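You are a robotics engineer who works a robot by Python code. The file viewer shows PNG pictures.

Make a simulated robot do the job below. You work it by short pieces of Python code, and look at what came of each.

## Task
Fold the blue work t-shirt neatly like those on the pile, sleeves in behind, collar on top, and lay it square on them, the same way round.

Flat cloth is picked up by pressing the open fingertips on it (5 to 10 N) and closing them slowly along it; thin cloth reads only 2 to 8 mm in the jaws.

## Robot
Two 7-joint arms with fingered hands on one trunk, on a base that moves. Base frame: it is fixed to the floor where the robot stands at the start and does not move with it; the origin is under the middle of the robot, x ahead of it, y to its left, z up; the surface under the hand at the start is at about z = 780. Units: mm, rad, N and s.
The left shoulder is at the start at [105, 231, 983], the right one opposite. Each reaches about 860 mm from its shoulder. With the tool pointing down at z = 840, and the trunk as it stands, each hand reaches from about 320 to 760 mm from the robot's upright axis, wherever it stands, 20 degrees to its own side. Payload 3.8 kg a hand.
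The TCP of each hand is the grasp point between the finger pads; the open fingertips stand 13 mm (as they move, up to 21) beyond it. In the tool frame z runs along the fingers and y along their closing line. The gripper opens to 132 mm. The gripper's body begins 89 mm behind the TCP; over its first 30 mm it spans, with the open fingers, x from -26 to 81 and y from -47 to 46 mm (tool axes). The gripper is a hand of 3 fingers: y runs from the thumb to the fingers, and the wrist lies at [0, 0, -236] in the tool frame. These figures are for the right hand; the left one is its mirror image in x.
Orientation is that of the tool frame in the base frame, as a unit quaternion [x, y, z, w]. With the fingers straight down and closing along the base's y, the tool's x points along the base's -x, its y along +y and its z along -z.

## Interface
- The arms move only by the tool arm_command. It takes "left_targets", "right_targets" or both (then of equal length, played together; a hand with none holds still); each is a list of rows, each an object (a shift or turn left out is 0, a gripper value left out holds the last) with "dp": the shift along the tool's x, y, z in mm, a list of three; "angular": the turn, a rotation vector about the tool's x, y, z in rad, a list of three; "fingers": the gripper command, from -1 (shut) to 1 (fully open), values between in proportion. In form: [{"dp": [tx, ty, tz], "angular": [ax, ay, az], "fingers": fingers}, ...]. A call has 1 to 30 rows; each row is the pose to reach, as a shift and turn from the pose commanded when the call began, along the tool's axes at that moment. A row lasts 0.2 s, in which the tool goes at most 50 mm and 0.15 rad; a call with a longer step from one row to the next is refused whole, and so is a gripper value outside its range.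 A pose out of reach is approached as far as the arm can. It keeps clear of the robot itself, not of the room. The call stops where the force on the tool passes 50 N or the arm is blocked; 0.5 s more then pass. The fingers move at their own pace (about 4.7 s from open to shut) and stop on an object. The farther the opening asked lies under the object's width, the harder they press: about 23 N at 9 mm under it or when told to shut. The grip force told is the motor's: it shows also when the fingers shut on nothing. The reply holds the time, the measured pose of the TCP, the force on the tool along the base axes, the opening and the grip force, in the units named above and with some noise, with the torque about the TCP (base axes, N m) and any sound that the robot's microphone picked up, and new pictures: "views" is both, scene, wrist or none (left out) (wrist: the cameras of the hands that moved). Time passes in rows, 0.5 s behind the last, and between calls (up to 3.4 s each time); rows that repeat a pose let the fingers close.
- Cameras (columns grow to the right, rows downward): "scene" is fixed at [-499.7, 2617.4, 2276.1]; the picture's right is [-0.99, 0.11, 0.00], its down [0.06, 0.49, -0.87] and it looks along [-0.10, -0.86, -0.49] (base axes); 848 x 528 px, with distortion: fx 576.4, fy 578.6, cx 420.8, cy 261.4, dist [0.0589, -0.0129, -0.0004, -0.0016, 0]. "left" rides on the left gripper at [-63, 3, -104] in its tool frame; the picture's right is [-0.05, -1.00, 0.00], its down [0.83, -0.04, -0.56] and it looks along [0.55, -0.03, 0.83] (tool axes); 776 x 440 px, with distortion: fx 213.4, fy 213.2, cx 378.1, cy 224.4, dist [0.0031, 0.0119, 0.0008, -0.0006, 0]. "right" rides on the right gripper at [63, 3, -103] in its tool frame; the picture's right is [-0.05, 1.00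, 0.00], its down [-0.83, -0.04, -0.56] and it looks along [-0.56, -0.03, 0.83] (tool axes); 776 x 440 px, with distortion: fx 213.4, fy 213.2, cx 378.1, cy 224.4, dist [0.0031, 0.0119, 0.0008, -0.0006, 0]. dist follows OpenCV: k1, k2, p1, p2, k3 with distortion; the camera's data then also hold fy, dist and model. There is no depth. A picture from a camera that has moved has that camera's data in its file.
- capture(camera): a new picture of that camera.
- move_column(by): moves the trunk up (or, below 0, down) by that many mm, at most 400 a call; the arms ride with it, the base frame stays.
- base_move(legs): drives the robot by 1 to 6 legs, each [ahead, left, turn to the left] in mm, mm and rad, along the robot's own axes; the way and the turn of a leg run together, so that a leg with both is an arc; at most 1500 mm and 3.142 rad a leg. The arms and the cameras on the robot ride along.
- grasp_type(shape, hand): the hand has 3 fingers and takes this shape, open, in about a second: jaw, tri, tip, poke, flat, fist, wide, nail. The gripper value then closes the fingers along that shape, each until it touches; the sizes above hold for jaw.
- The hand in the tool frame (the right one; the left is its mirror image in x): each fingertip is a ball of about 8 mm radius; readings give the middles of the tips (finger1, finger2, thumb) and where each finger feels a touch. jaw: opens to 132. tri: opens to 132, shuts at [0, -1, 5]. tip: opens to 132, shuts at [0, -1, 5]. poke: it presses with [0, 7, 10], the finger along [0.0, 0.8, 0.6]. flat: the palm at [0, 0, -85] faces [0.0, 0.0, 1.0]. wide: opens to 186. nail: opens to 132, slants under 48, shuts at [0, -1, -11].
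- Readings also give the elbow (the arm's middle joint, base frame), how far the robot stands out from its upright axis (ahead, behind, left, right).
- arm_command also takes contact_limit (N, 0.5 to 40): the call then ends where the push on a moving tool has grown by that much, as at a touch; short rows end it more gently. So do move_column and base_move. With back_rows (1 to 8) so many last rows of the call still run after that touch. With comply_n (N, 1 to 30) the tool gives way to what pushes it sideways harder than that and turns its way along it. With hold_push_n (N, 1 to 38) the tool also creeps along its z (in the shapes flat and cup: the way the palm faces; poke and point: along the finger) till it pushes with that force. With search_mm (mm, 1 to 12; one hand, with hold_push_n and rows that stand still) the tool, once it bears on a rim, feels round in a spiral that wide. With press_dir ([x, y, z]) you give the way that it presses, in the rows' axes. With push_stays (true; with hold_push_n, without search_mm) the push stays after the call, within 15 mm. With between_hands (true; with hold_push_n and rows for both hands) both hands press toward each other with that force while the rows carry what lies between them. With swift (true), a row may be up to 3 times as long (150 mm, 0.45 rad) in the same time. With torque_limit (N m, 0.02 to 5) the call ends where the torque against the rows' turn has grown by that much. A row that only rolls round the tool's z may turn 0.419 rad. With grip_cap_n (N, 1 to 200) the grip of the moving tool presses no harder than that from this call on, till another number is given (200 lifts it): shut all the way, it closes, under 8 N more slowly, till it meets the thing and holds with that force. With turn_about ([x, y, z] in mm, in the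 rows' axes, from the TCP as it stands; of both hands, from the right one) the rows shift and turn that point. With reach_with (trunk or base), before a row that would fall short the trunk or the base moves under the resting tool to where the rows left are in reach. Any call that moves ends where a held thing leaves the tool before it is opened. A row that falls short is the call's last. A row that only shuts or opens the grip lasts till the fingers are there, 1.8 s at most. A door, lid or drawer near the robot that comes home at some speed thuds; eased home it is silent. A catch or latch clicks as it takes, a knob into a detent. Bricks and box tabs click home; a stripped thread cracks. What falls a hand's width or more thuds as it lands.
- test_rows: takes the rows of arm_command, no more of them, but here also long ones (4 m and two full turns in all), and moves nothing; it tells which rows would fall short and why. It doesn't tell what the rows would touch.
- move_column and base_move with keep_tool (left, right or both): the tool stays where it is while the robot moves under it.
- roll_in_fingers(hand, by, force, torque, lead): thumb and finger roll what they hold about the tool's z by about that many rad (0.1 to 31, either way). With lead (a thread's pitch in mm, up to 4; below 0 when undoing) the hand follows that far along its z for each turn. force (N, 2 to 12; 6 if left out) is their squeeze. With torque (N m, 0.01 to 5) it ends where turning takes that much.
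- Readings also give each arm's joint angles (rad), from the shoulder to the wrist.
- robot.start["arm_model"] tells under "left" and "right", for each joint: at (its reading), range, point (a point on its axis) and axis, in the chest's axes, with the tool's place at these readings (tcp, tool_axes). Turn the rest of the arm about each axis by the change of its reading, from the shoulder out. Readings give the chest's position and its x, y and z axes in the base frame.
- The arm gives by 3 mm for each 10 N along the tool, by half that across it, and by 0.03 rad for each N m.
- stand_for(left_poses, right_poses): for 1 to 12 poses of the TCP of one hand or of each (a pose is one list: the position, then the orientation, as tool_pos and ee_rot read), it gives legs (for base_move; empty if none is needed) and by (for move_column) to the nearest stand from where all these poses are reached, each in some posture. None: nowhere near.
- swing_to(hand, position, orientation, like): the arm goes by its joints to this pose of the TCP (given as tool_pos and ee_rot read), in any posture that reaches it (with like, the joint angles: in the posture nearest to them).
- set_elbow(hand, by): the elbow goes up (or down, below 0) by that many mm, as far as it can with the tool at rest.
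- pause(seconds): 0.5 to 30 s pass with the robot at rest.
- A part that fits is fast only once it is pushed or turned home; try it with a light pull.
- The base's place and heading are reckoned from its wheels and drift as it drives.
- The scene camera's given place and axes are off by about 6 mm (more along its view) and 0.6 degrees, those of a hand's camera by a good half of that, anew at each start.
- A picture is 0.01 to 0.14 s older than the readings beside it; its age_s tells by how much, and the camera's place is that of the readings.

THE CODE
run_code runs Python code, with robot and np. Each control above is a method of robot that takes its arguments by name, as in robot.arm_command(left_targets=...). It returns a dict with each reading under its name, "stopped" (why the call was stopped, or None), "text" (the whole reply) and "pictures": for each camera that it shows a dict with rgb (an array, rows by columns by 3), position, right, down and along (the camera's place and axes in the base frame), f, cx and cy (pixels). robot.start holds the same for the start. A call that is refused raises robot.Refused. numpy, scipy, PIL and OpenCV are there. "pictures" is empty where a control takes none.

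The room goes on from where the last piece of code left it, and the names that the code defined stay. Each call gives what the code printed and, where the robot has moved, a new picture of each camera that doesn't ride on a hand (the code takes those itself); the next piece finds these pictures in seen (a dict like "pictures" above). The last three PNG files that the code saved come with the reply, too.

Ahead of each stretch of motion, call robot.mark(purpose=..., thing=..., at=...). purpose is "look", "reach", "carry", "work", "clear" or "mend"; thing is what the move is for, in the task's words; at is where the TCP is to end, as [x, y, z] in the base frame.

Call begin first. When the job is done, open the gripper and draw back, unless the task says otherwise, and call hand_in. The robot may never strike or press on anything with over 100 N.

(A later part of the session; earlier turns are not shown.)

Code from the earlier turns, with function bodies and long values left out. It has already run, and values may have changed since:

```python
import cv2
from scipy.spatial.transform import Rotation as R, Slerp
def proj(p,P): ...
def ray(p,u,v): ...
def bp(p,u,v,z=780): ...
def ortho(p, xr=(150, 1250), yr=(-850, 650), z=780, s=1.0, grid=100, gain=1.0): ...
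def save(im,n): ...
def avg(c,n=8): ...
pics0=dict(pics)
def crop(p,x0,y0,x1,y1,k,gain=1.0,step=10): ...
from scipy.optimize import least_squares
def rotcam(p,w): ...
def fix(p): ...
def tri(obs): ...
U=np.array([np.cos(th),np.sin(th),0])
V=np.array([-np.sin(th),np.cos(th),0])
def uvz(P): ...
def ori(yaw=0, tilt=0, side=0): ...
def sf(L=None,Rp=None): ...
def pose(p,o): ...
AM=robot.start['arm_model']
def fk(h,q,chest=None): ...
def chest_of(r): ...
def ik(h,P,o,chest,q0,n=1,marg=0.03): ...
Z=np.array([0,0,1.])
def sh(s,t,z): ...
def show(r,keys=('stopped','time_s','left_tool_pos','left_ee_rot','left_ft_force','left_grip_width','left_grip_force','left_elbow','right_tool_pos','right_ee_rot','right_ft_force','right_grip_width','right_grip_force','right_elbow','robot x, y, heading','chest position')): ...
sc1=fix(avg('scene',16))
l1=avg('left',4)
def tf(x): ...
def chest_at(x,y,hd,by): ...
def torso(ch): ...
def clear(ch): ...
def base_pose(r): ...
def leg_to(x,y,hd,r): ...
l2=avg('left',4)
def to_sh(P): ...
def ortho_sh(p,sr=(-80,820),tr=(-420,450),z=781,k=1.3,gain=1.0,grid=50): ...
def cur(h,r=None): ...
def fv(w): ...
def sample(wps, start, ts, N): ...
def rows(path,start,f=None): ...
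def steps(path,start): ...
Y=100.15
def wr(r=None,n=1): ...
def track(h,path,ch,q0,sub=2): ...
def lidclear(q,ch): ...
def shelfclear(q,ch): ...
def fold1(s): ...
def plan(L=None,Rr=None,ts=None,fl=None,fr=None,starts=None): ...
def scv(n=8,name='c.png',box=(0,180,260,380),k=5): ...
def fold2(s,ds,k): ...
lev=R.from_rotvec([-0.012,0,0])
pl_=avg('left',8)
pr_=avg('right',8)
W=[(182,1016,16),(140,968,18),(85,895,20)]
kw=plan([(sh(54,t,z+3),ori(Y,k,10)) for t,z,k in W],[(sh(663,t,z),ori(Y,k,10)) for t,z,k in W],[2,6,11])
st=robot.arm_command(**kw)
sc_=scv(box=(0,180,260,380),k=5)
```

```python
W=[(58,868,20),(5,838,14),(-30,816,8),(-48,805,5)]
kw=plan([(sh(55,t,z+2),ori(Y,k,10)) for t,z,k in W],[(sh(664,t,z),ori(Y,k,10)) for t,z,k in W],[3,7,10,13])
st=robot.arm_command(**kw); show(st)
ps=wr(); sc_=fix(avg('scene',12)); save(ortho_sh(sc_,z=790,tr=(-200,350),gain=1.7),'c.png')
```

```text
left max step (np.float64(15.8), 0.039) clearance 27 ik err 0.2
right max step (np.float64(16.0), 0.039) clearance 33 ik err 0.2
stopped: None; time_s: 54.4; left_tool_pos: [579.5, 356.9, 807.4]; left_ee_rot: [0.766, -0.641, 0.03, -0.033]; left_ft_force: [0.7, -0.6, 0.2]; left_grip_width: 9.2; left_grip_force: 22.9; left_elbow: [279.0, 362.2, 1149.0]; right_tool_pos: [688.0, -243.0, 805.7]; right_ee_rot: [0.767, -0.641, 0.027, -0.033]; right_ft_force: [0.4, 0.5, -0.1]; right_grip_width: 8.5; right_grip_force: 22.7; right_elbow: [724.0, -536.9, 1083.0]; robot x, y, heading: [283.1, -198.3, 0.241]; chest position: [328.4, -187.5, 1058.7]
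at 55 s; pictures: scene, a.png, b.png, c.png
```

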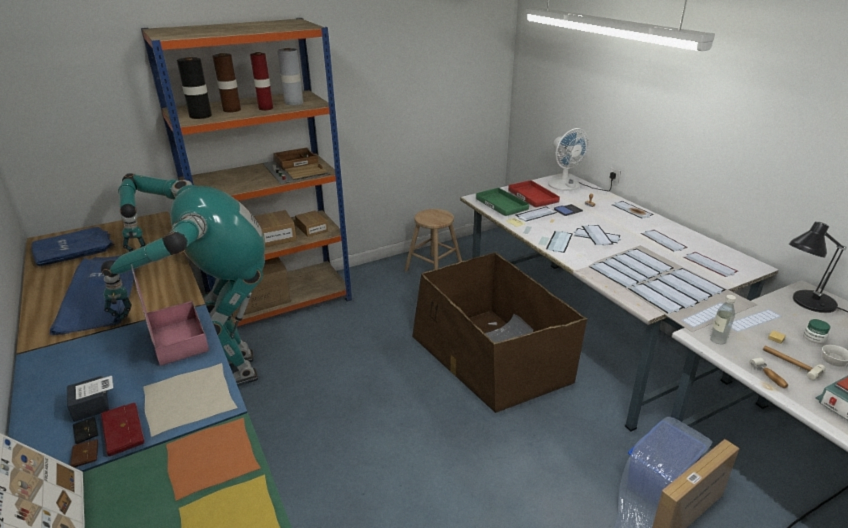

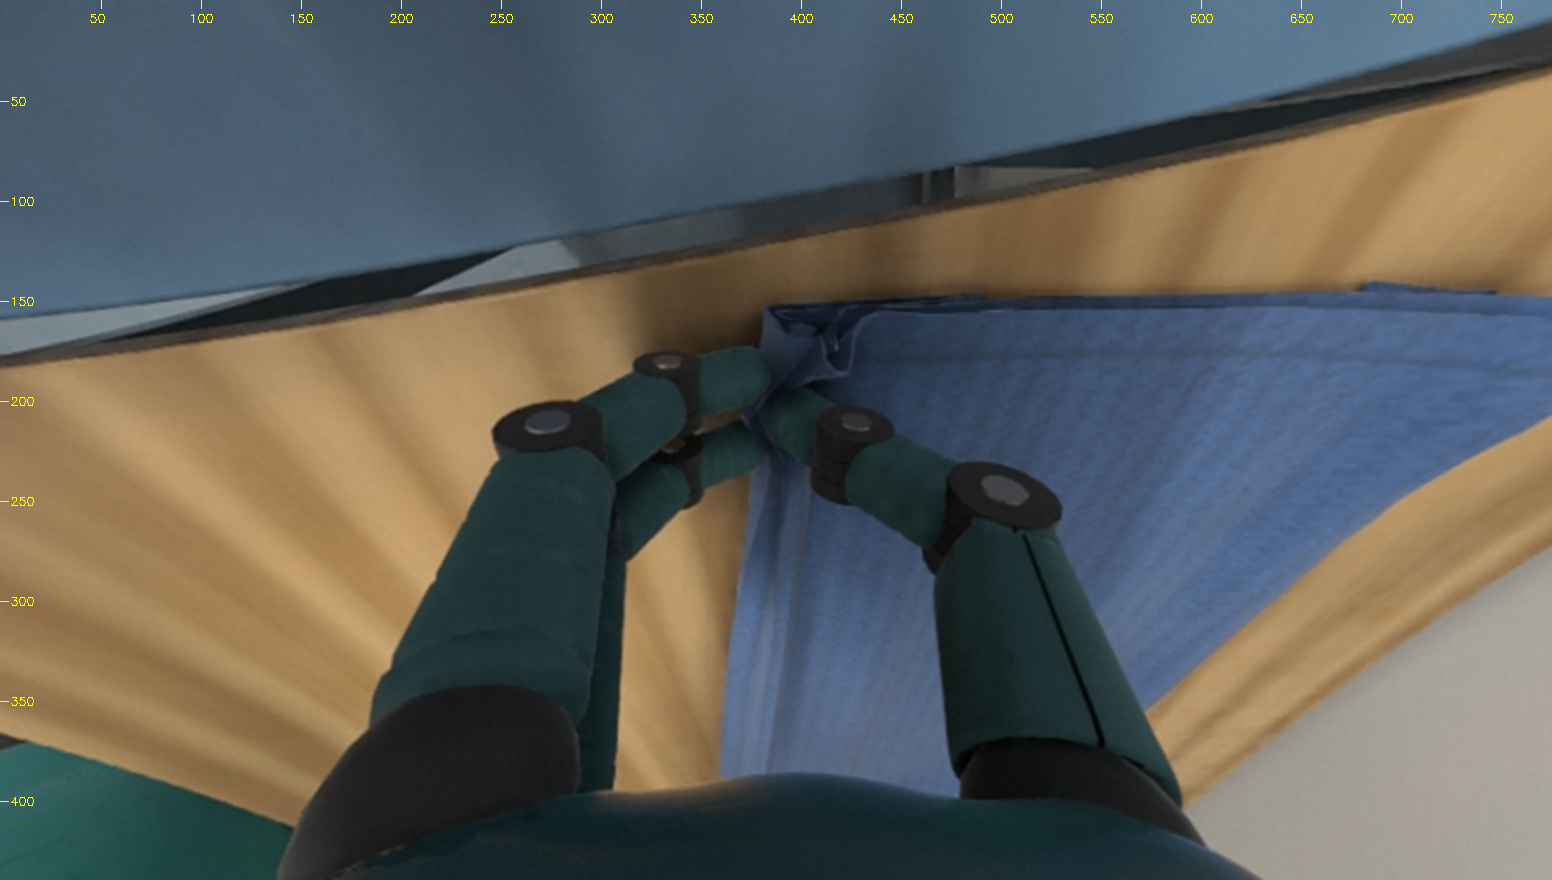

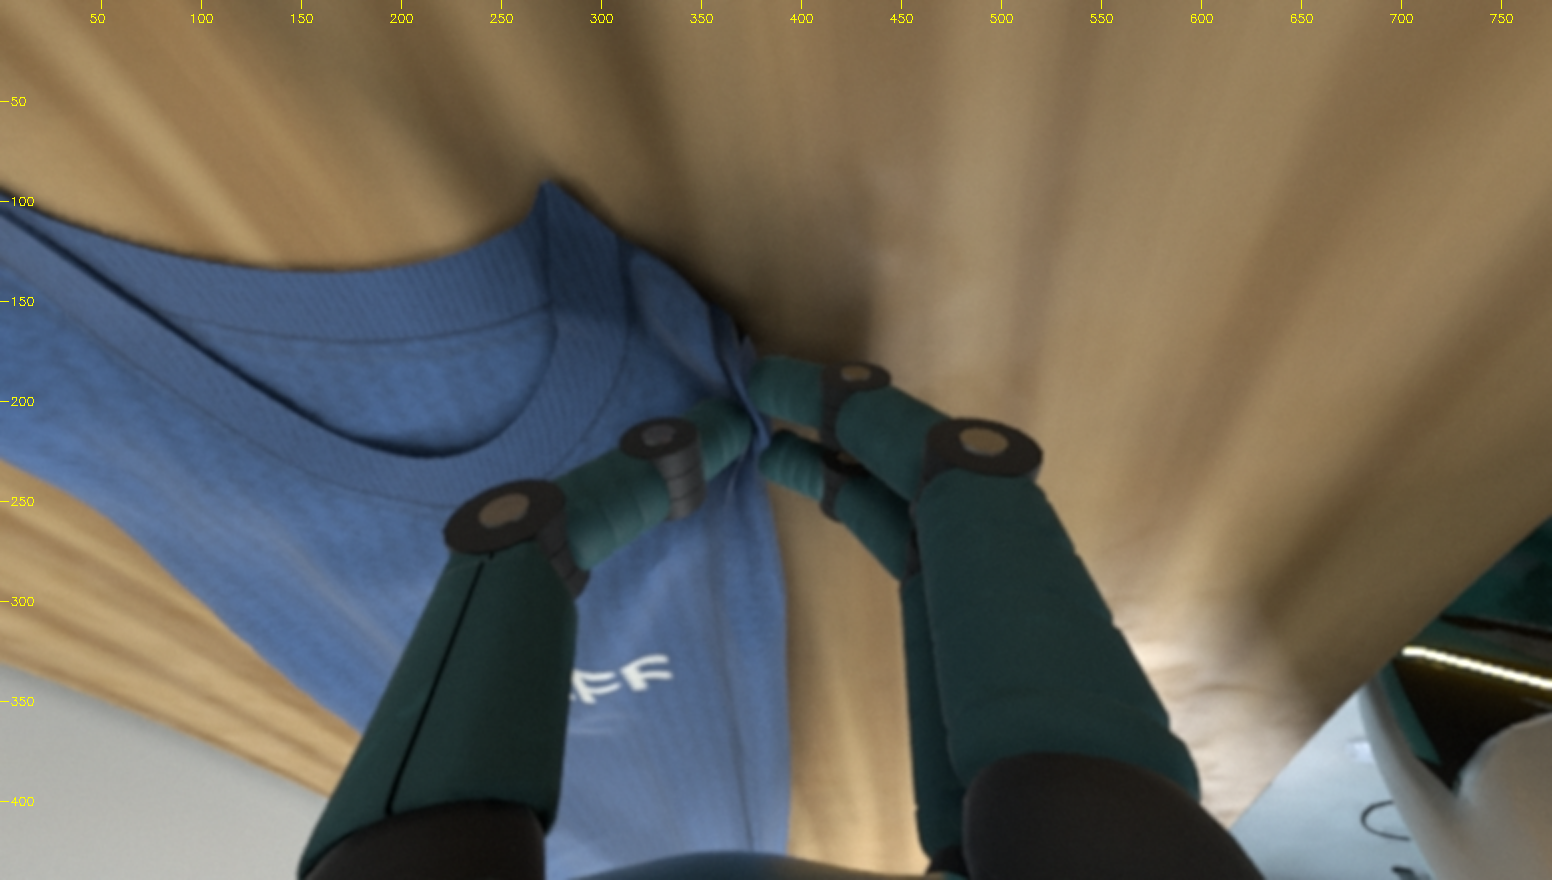

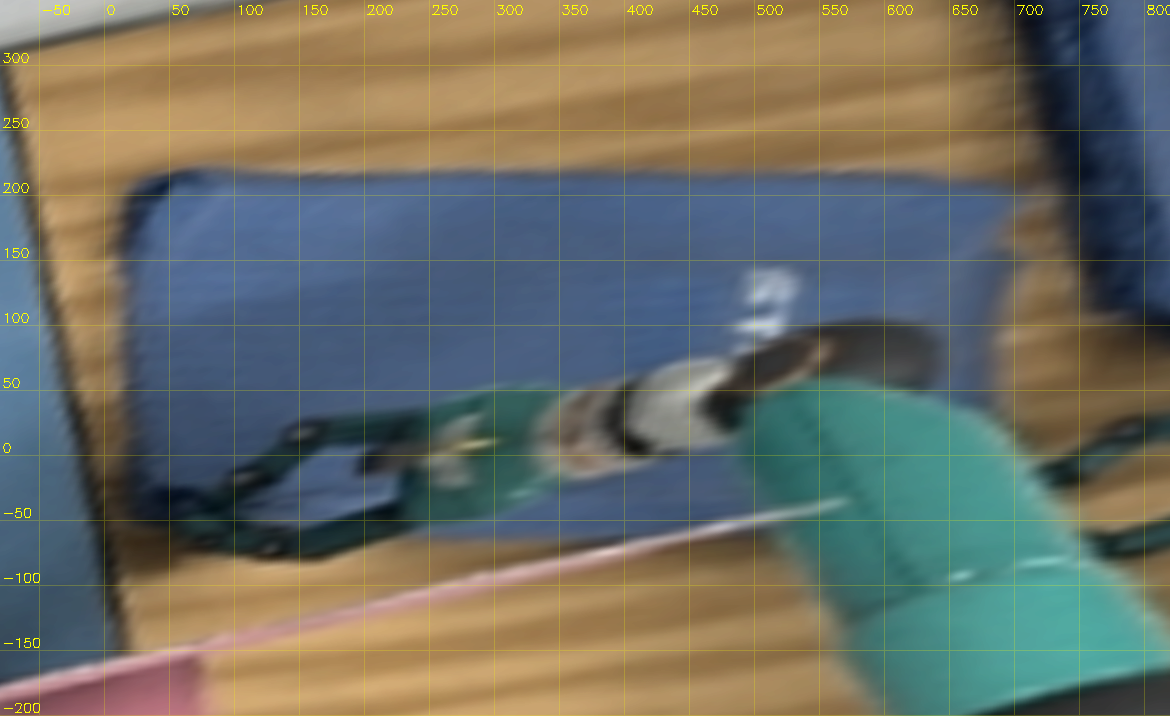

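```python
from scipy.optimize import minimize
pa=np.radians(26.3); PU=np.array([np.cos(pa),np.sin(pa),0]); PV=np.array([-np.sin(pa),np.cos(pa),0]); F=np.array([1204,-321,0.])
def pp(back,side,z): return F-back*PU+side*PV+z*Z
def pori(tilt,sidet=0):
    return R.from_rotvec(PU*np.radians(sidet))*ori(26.3+90,tilt,26.3)
def wristdist(h,ch):
    # shoulder-ish reach: max over q of distance -> use sphere from samples
    pass
# farthest wrist position: envelope by direct optimisation
def maxfwd(h,ch,side,z,o,q0,elb=0.25):
    lo,hi=np.array(AM[h]['range']).T; lo=lo+0.03; hi=hi-0.03; lo[3]=elb
    def f(x):
        p,T,_,_=fk(h,x[:7],ch)
        return np.r_[p-pp(x[7],side,z),300*(R.from_matrix(T)*o.inv()).as_rotvec(),0.5*(x[:7]-q0),0.02*(x[7]+150)]
    s=least_squares(f,np.r_[np.clip(q0,lo+.01,hi-.01),100],bounds=(np.r_[lo,-300],np.r_[hi,600]),max_nfev=80)
    return s.x[7],s.x[:7],np.linalg.norm(s.fun[:6])
qL=np.array([1.8,0.6,-1.6,0.4,-1.3,1.0,0.8]); qR=np.array([1.8,0.6,-1.4,0.4,-1.4,1.0,0.8])
print(pori(0,10).apply([0,0,1]),PV)
for by,u in [(220,272),(160,238),(100,205)]:
  for v in (-385,):
    for hd in (0,5,10):
        P=u*U+v*V; c=chest_at(P[0],P[1],hd,by); out=[]
        for tilt,sd in [(0,0),(30,0),(45,0),(45,-15),(60,0)]:
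            a=maxfwd('left',c,95,835,pori(tilt,sd),qL); b=maxfwd('right',c,-95,835,pori(tilt,sd),qR); out.append((tilt,sd,round(a[0]),round(b[0])))
        print(by,u,v,hd,clear(c),shelfclear(b[1],c),out)
```

```text
[-0.0769385   0.15567323 -0.98480775] [-0.44307119  0.89648643  0.        ]
220 272 -385 0 (9, 79) -37 [(0, 0, 178, 193), (30, 0, 71, 82), (45, 0, 40, 44), (45, -15, -14, 27), (60, 0, 33, 25)]
220 272 -385 5 (11, 75) -21 [(0, 0, 214, 171), (30, 0, 108, 60), (45, 0, 78, 22), (45, -15, 19, 4), (60, 0, 74, 2)]
220 272 -385 10 (12, 71) -1 [(0, 0, 251, 149), (30, 0, 146, 38), (45, 0, 117, 0), (45, -15, 52, -17), (60, 0, 115, -20)]
160 238 -385 0 (9, 79) -51 [(0, 0, 186, 208), (30, 0, 74, 94), (45, 0, 36, 51), (45, -15, -15, 34), (60, 0, 19, 27)]
160 238 -385 5 (11, 75) -40 [(0, 0, 222, 185), (30, 0, 111, 71), (45, 0, 73, 29), (45, -15, 17, 12), (60, 0, 57, 4)]
160 238 -385 10 (12, 71) -21 [(0, 0, 259, 164), (30, 0, 148, 49), (45, 0, 111, 7), (45, -15, 51, -10), (60, 0, 97, -18)]
100 205 -385 0 (12, 78) -62 [(0, 0, 202, 227), (30, 0, 85, 110), (45, 0, 41, 64), (45, -15, -8, 46), (60, 0, 15, 34)]
100 205 -385 5 (14, 75) -52 [(0, 0, 239, 205), (30, 0, 122, 87), (45, 0, 78, 41), (45, -15, 24, 24), (60, 0, 53, 11)]
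100 205 -385 10 (15, 71) -39 [(0, 0, 276, 183), (30, 0, 159, 66), (45, 0, 116, 20), (45, -15, 57, 2), (60, 0, 92, -10)]
at 55 s; pictures: none, as the robot has not moved
```

```python
im=np.zeros((900,900,3),'u1')+255
def uvpix(u,v): return (int((-v-550)*3),int((350-u)*3))
for u in range(50,350,50): cv2.line(im,uvpix(u,-550),uvpix(u,-850),(200,200,200)); cv2.putText(im,str(u),uvpix(u+2,-552),0,0.5,(0,0,0))
for v in range(-850,-550,50): cv2.line(im,uvpix(50,v),uvpix(350,v),(200,200,200)); cv2.putText(im,str(v),uvpix(342,v),0,0.5,(0,0,0))
obs=[(l2,[(577,253),(776,396),(601,251),(776,369)],(255,0,0)),(pics0['right'],[(0,14),(252,63),(0,70),(243,77)],(0,160,0)),(l1,[(653,153),(776,176),(690,143),(776,141)],(255,0,255)),(sc1,[(221.5,336),(227,335),(151.5,42),(160,42)],(0,0,255))]
for p,pts,col in obs:
    for u,v in pts:
        d=ray(p,u,v); d=d/np.linalg.norm(d[:2]); a=p['position']; b=a+d*4000
        cv2.line(im,uvpix(a@U,a@V),uvpix(b@U,b@V),col,1)
save(im,'a.png')
save(crop(l2,540,220,776,440,4,1,20),'b.png'); save(crop(pics0['right'],0,0,300,180,4,1.3,20),'c.png')
```

```text
at 55 s; pictures: a.png, b.png, c.png
```

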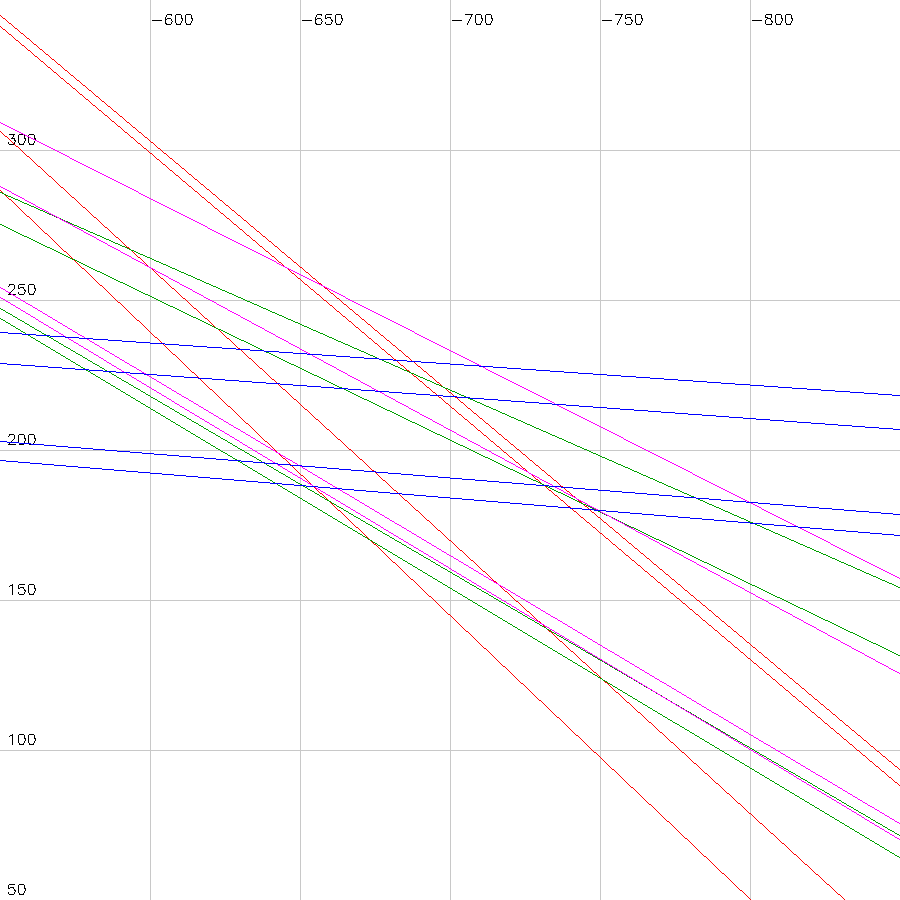

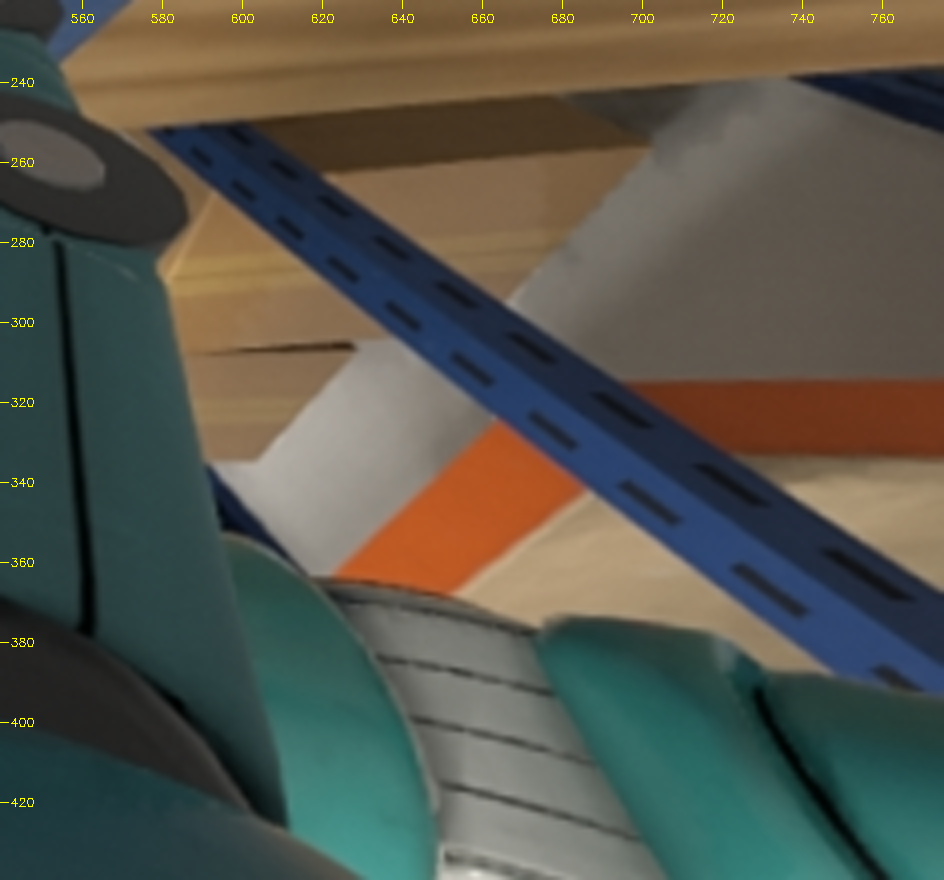

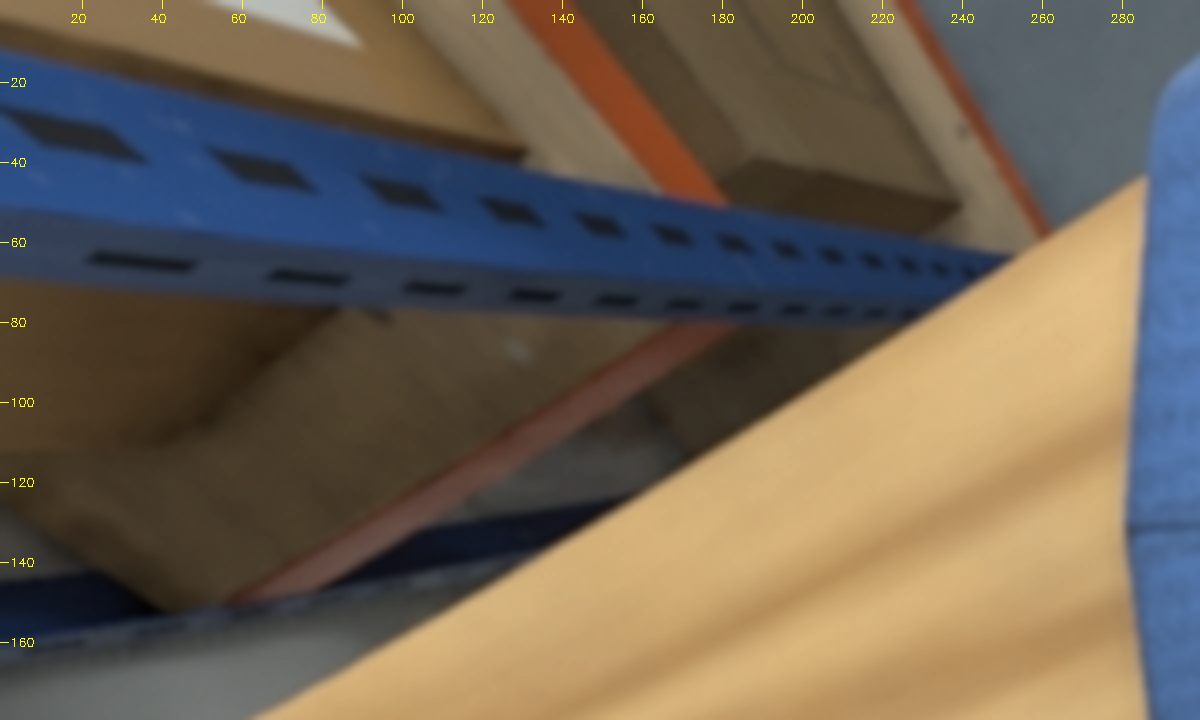

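```python
def shelfclear(q,ch):
    P,T,pts,ax=fk('right',q,ch); best=1e9
    for a,b,r in [(pts[1],pts[2],62),(pts[2],pts[3],47),(pts[3],pts[5],47)]:
        X=a+np.linspace(0,1,25)[:,None]*(b-a); u=X@U;v=X@V
        best=min(best,(np.hypot(np.maximum(u-228,0),np.maximum(v+654,0))-r).min(),(v+990-r).min())
    return round(best)
bx,by_,bh=base_pose(st); dturn=19.5
Rt=R.from_euler('z',-dturn,degrees=True); Bc=np.array([bx,by_,0])
Y3=190.15
Rh=Bc+Rt.apply(sh(362,177,900)-Bc); print(Rh,to_sh(Rh))
f=[fv(w) for w in [15,21,27,33,39,45,51,57,63,69]+[72]*12]
L=[(sh(55,-49,810),ori(Y,5,10)),(sh(55,-51,820),ori(Y,5,10)),(sh(62,-48,855),ori(Y+2,4,10)),(sh(220,-30,915),ori(Y+45)),(sh(362,-23,900),ori(Y3))]
Rr_=[(sh(664,-49,808),ori(Y,5,10)),(sh(664,-51,818),ori(Y,5,10)),(sh(662,-42,853),ori(Y+2,4,10)),(sh(620,90,915),ori(Y+35)),(Rh,ori(Y3-dturn))]
kw=plan(L,Rr_,[3,5,7,15,22],f,f); print(robot.test_rows(**kw)['text'])
```

```text
[ 920.29176538 -113.46625158  900.        ] [577. 204. 900.]
left max step (np.float64(25.3), 0.12) clearance 32 ik err 0.1
right max step (np.float64(22.0), 0.095) clearance 41 ik err 0.1
every row is in reach
left fingertips at the last pose, as now bent (base frame): [[648.0, 49.0, 897.0], [671.0, 53.0, 897.0], [657.0, 66.0, 899.0]]
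right fingertips at the last pose, as now bent (base frame): [[931.0, -123.0, 896.0], [907.0, -120.0, 895.0], [921.0, -105.0, 897.0]]
at 55 s; pictures: scene
```

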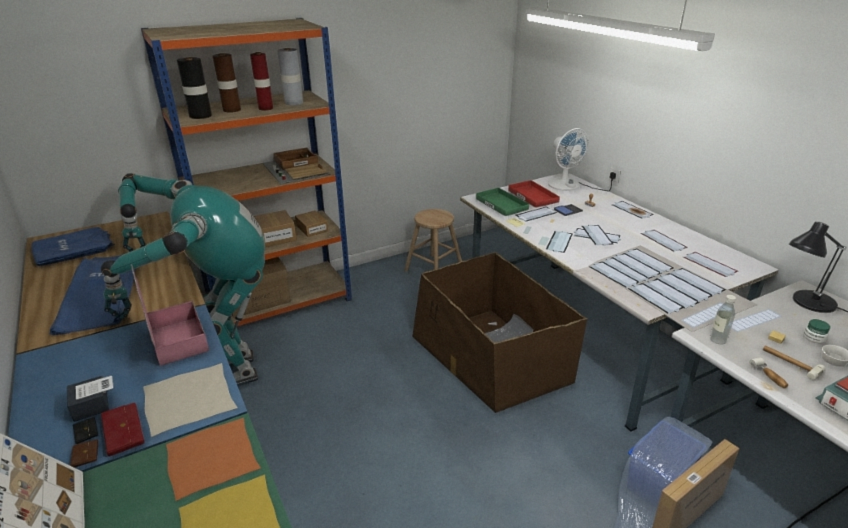

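```python
robot.mark(purpose='reach',thing='blue work t-shirt',at=[float(x) for x in sh(362,177,800)])
st=robot.arm_command(**kw); show(st)
ps=[avg(c,4) for c in('left','right')]; save(ortho_sh(ps[0],z=790,tr=(-200,350)),'a.png'); save(ortho_sh(ps[1],z=790,tr=(-200,350)),'b.png'); sc_=scv(box=(0,180,260,380),k=5)
```

```text
stopped: None; time_s: 59.4; left_tool_pos: [658.6, 58.3, 899.4]; left_ee_rot: [0.996, 0.087, -0.001, -0.003]; left_ft_force: [0.2, 0.1, 0.3]; left_grip_width: 71.5; left_grip_force: 0.0; left_elbow: [497.2, 307.8, 1151.1]; right_tool_pos: [920.4, -113.8, 899.5]; right_ee_rot: [0.997, -0.08, 0.001, 0.004]; right_ft_force: [0.0, -0.3, -0.1]; right_grip_width: 71.8; right_grip_force: 0.1; right_elbow: [747.9, -354.0, 1103.2]; robot x, y, heading: [283.1, -198.3, 0.241]; chest position: [328.4, -187.5, 1058.6]
at 59 s; pictures: scene, a.png, b.png, c.png
```

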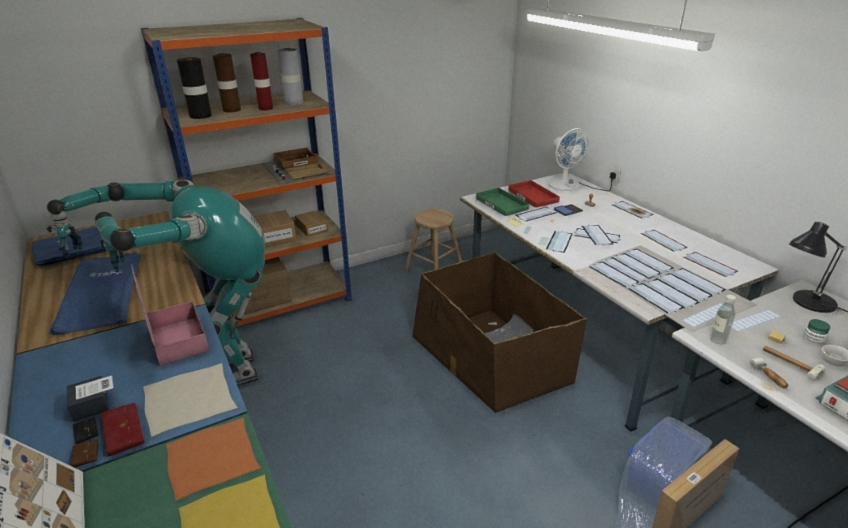

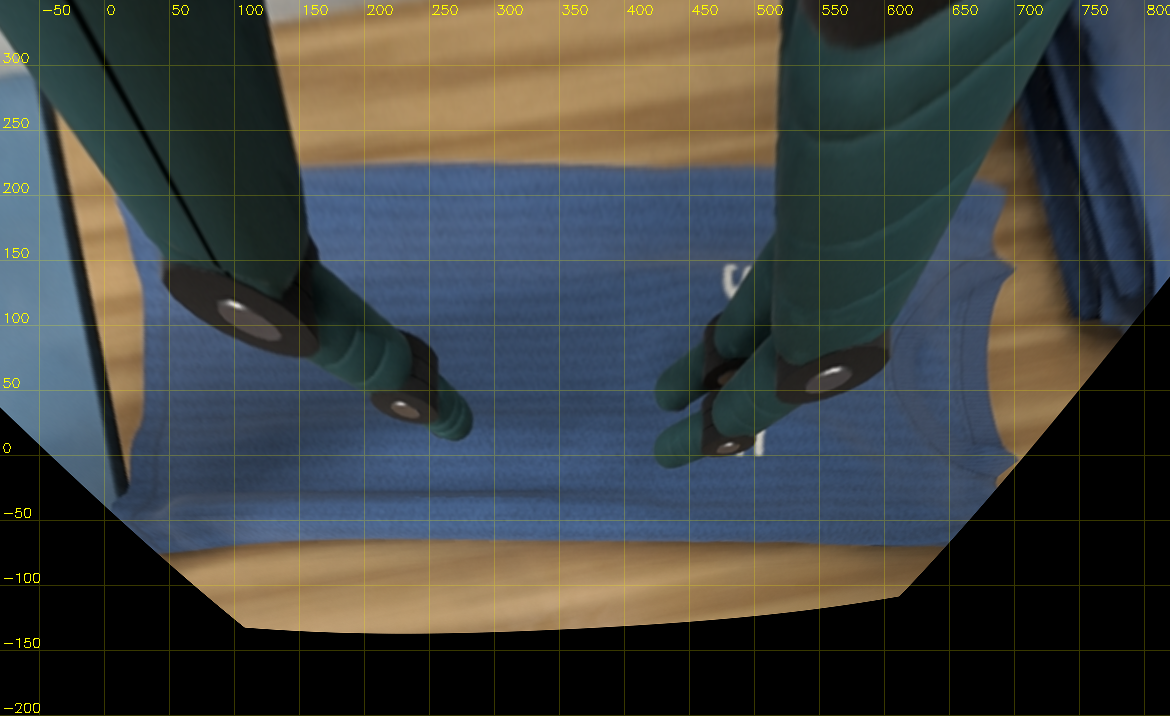

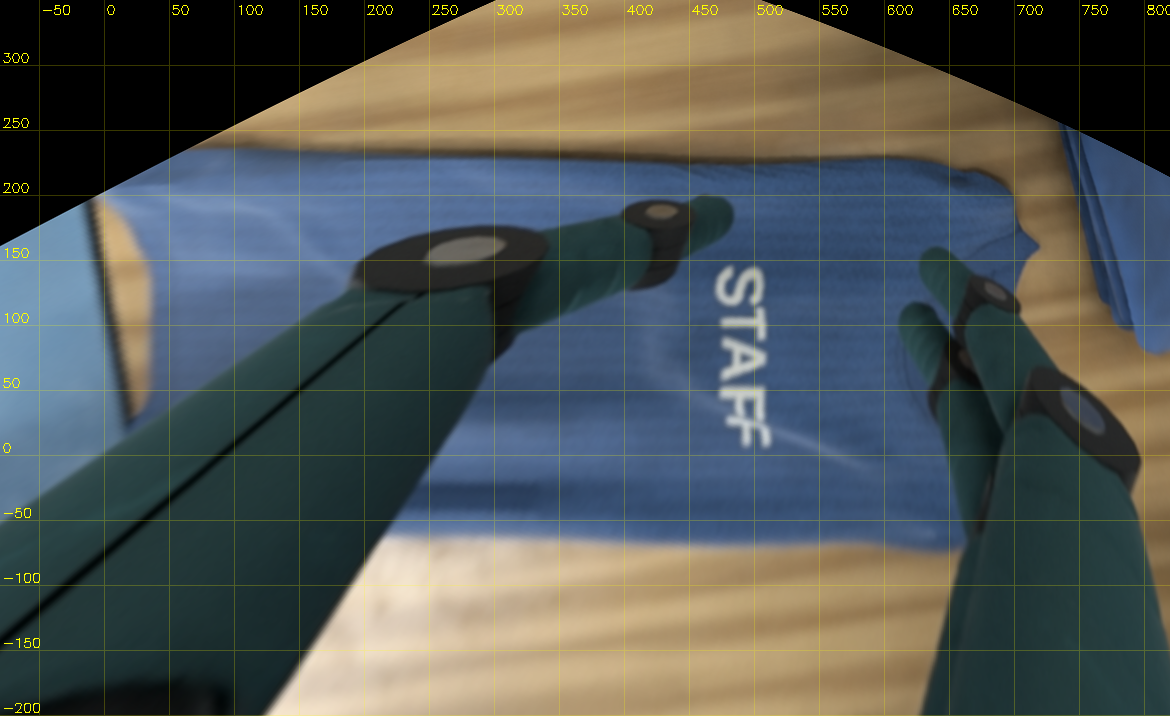

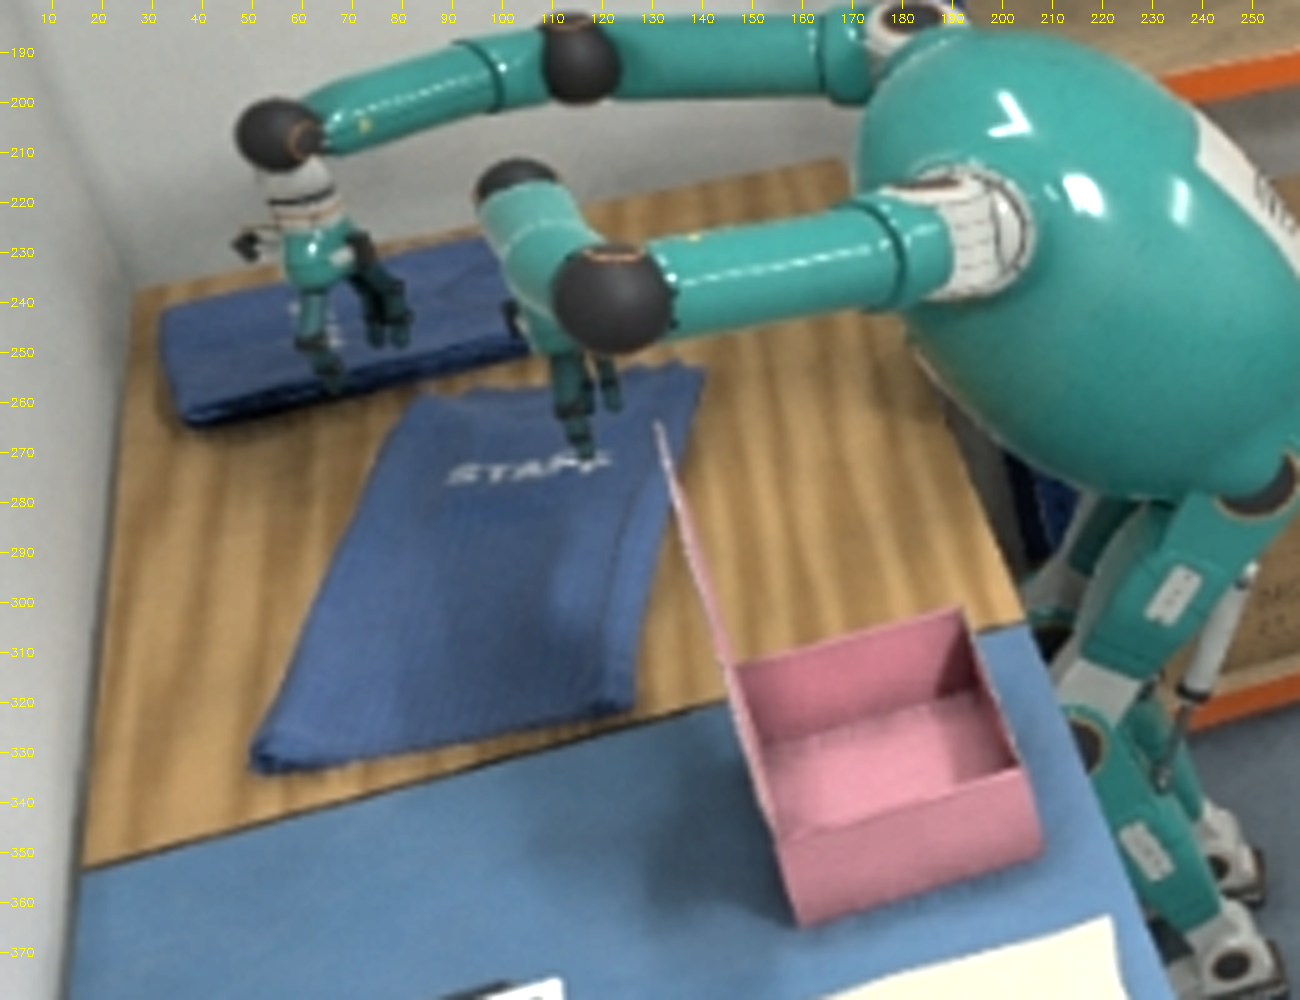

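```python
bx,by_,bh=base_pose(st); c=chest_at(bx,by_,bh+dturn,100); print(clear(c))
tr=track('left',[cur('left')]*2,c,st['left_joint angles']); print(lidclear(tr[-1][0],c),tr[-1])
st=robot.base_move(legs=[[0,0,float(np.radians(dturn))]],keep_tool='left'); show(st); print(base_pose(st),to_sh(cur('left')[0]),to_sh(cur('right')[0]))
ps=[avg(c,4) for c in('left','right')]; save(ortho_sh(ps[0],z=790,tr=(-200,350)),'a.png'); save(ortho_sh(ps[1],z=790,tr=(-200,350)),'b.png')
```

```text
(23, 151)
122 (array([ 2.2093166 ,  0.79529147, -1.39213574,  1.80378919, -1.34458053,
        1.52519042,  2.64916356]), np.float64(0.006204989847098285))
stopped: None; time_s: 62.8; left_tool_pos: [658.7, 57.2, 899.8]; left_ee_rot: [0.996, 0.088, -0.002, -0.001]; left_ft_force: [0.0, 0.1, 0.2]; left_grip_width: 71.6; left_grip_force: 0.0; left_elbow: [453.1, 273.0, 1144.0]; right_tool_pos: [856.2, 92.6, 899.4]; right_ee_rot: [0.996, 0.088, 0.002, 0.003]; right_ft_force: [0.2, -0.1, -0.2]; right_grip_width: 71.8; right_grip_force: 0.1; right_elbow: [773.1, -192.1, 1104.0]; robot x, y, heading: [286.1, -198.6, 0.582]; chest position: [322.2, -173.6, 1060.0]
(np.float64(284.70397333661805), np.float64(-198.16404376752337), np.float64(33.22923219778089)) [363. -23. 900.] [363. 177. 899.]
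at 63 s; pictures: scene, a.png, b.png
```

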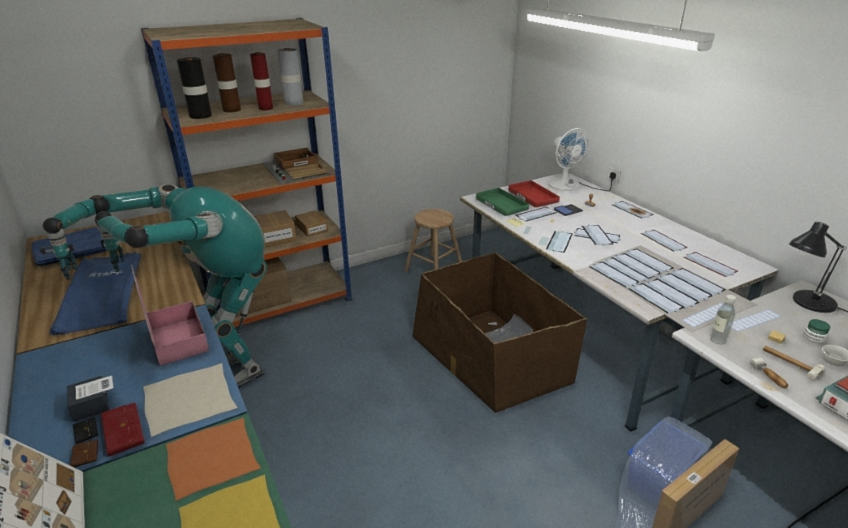

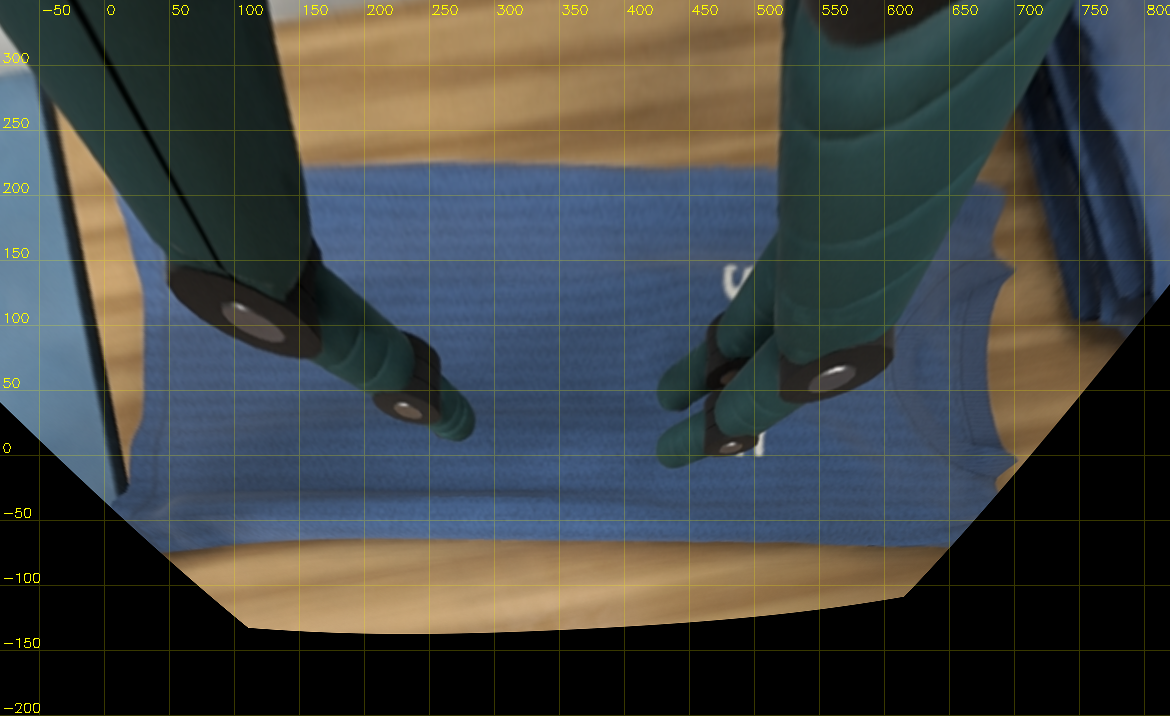

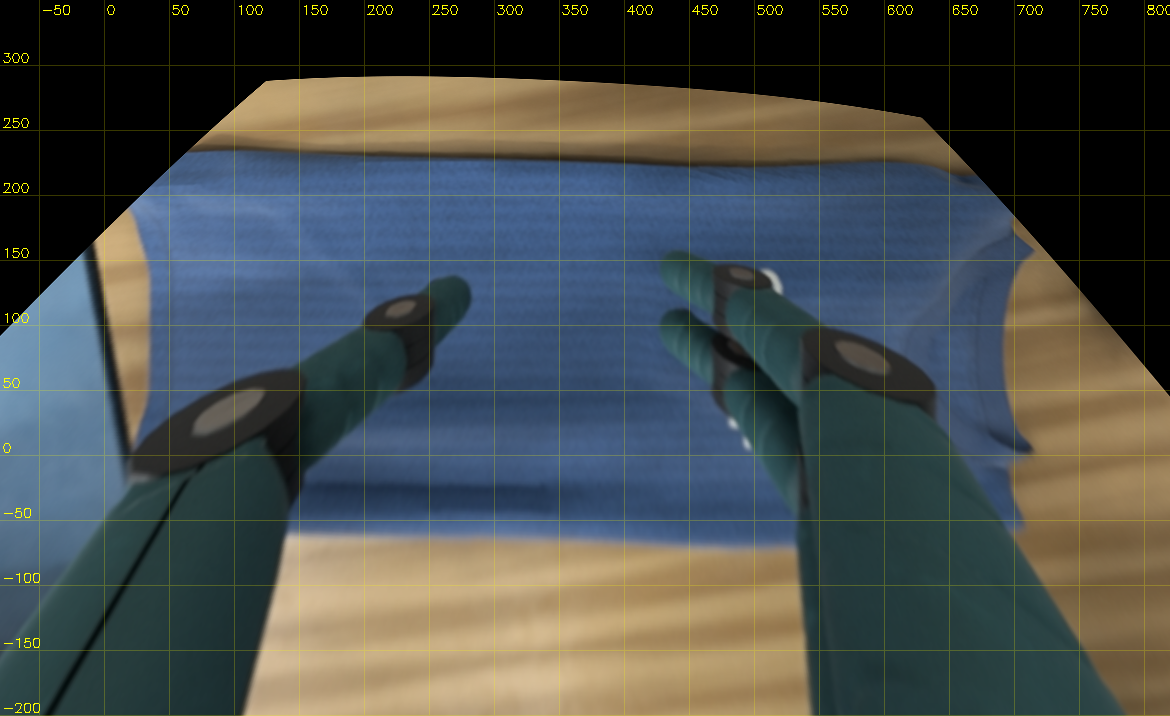

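```python
robot.mark(purpose='reach',thing='blue work t-shirt',at=[float(x) for x in sh(363,179,798)])
kw=plan([(sh(361,-19,806),ori(Y3-0.5)*lev)],[(sh(363,179,803),ori(Y3-0.5)*lev)],[5])
st=robot.arm_command(**kw); show(st)
robot.mark(purpose='work',thing='blue work t-shirt',at=[float(x) for x in sh(363,179,796)])
ws=[None]*5+list(np.linspace(67,0,16))+[0]
rw=[dict({'dp':[0,0,0]},**({} if w is None else {'fingers':fv(w)})) for w in ws]
st=robot.arm_command(left_targets=rw,right_targets=rw,hold_push_n=8); show(st); print(st['left_moment'],st['right_moment'],st['left_fingertips'],st['right_fingertips'])
ps=wr(); sc_=scv()
```

```text
left max step (np.float64(18.8), 0.003) clearance 115 ik err 0.0
right max step (np.float64(19.3), 0.002) clearance 131 ik err 0.0
stopped: None; time_s: 64.3; left_tool_pos: [662.6, 60.7, 805.4]; left_ee_rot: [0.996, 0.084, 0.002, 0.008]; left_ft_force: [-0.1, 0.1, 0.1]; left_grip_width: 71.6; left_grip_force: 0.1; left_elbow: [459.1, 278.9, 1090.0]; right_tool_pos: [857.1, 93.3, 802.7]; right_ee_rot: [0.997, 0.083, 0.002, 0.003]; right_ft_force: [0.2, -0.1, -0.1]; right_grip_width: 71.8; right_grip_force: 0.0; right_elbow: [776.0, -193.0, 1053.8]; robot x, y, heading: [286.1, -198.5, 0.582]; chest position: [322.0, -173.4, 1060.0]
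stopped: None; time_s: 71.6; left_tool_pos: [663.0, 59.6, 796.0]; left_ee_rot: [0.997, 0.083, 0.003, 0.006]; left_ft_force: [0.0, 1.2, 9.4]; left_grip_width: 12.6; left_grip_force: 23.2; left_elbow: [460.9, 276.9, 1084.2]; right_tool_pos: [857.2, 93.4, 794.0]; right_ee_rot: [0.997, 0.083, 0.002, 0.007]; right_ft_force: [0.4, -0.3, 7.9]; right_grip_width: 18.5; right_grip_force: 22.9; right_elbow: [774.0, -190.1, 1049.1]; robot x, y, heading: [286.1, -198.6, 0.582]; chest position: [321.1, -174.0, 1059.9]
[-0.03, 0.04, 0.0] [-0.02, 0.06, 0.01] [[-11.5, 11.2, 3.4], [12.0, 10.3, 2.6], [0.1, -9.1, 2.2]] [[12.7, 11.9, 2.1], [-11.0, 13.1, 2.7], [-0.3, -12.4, 1.8]]
at 72 s; pictures: scene, a.png, b.png, c.png
```

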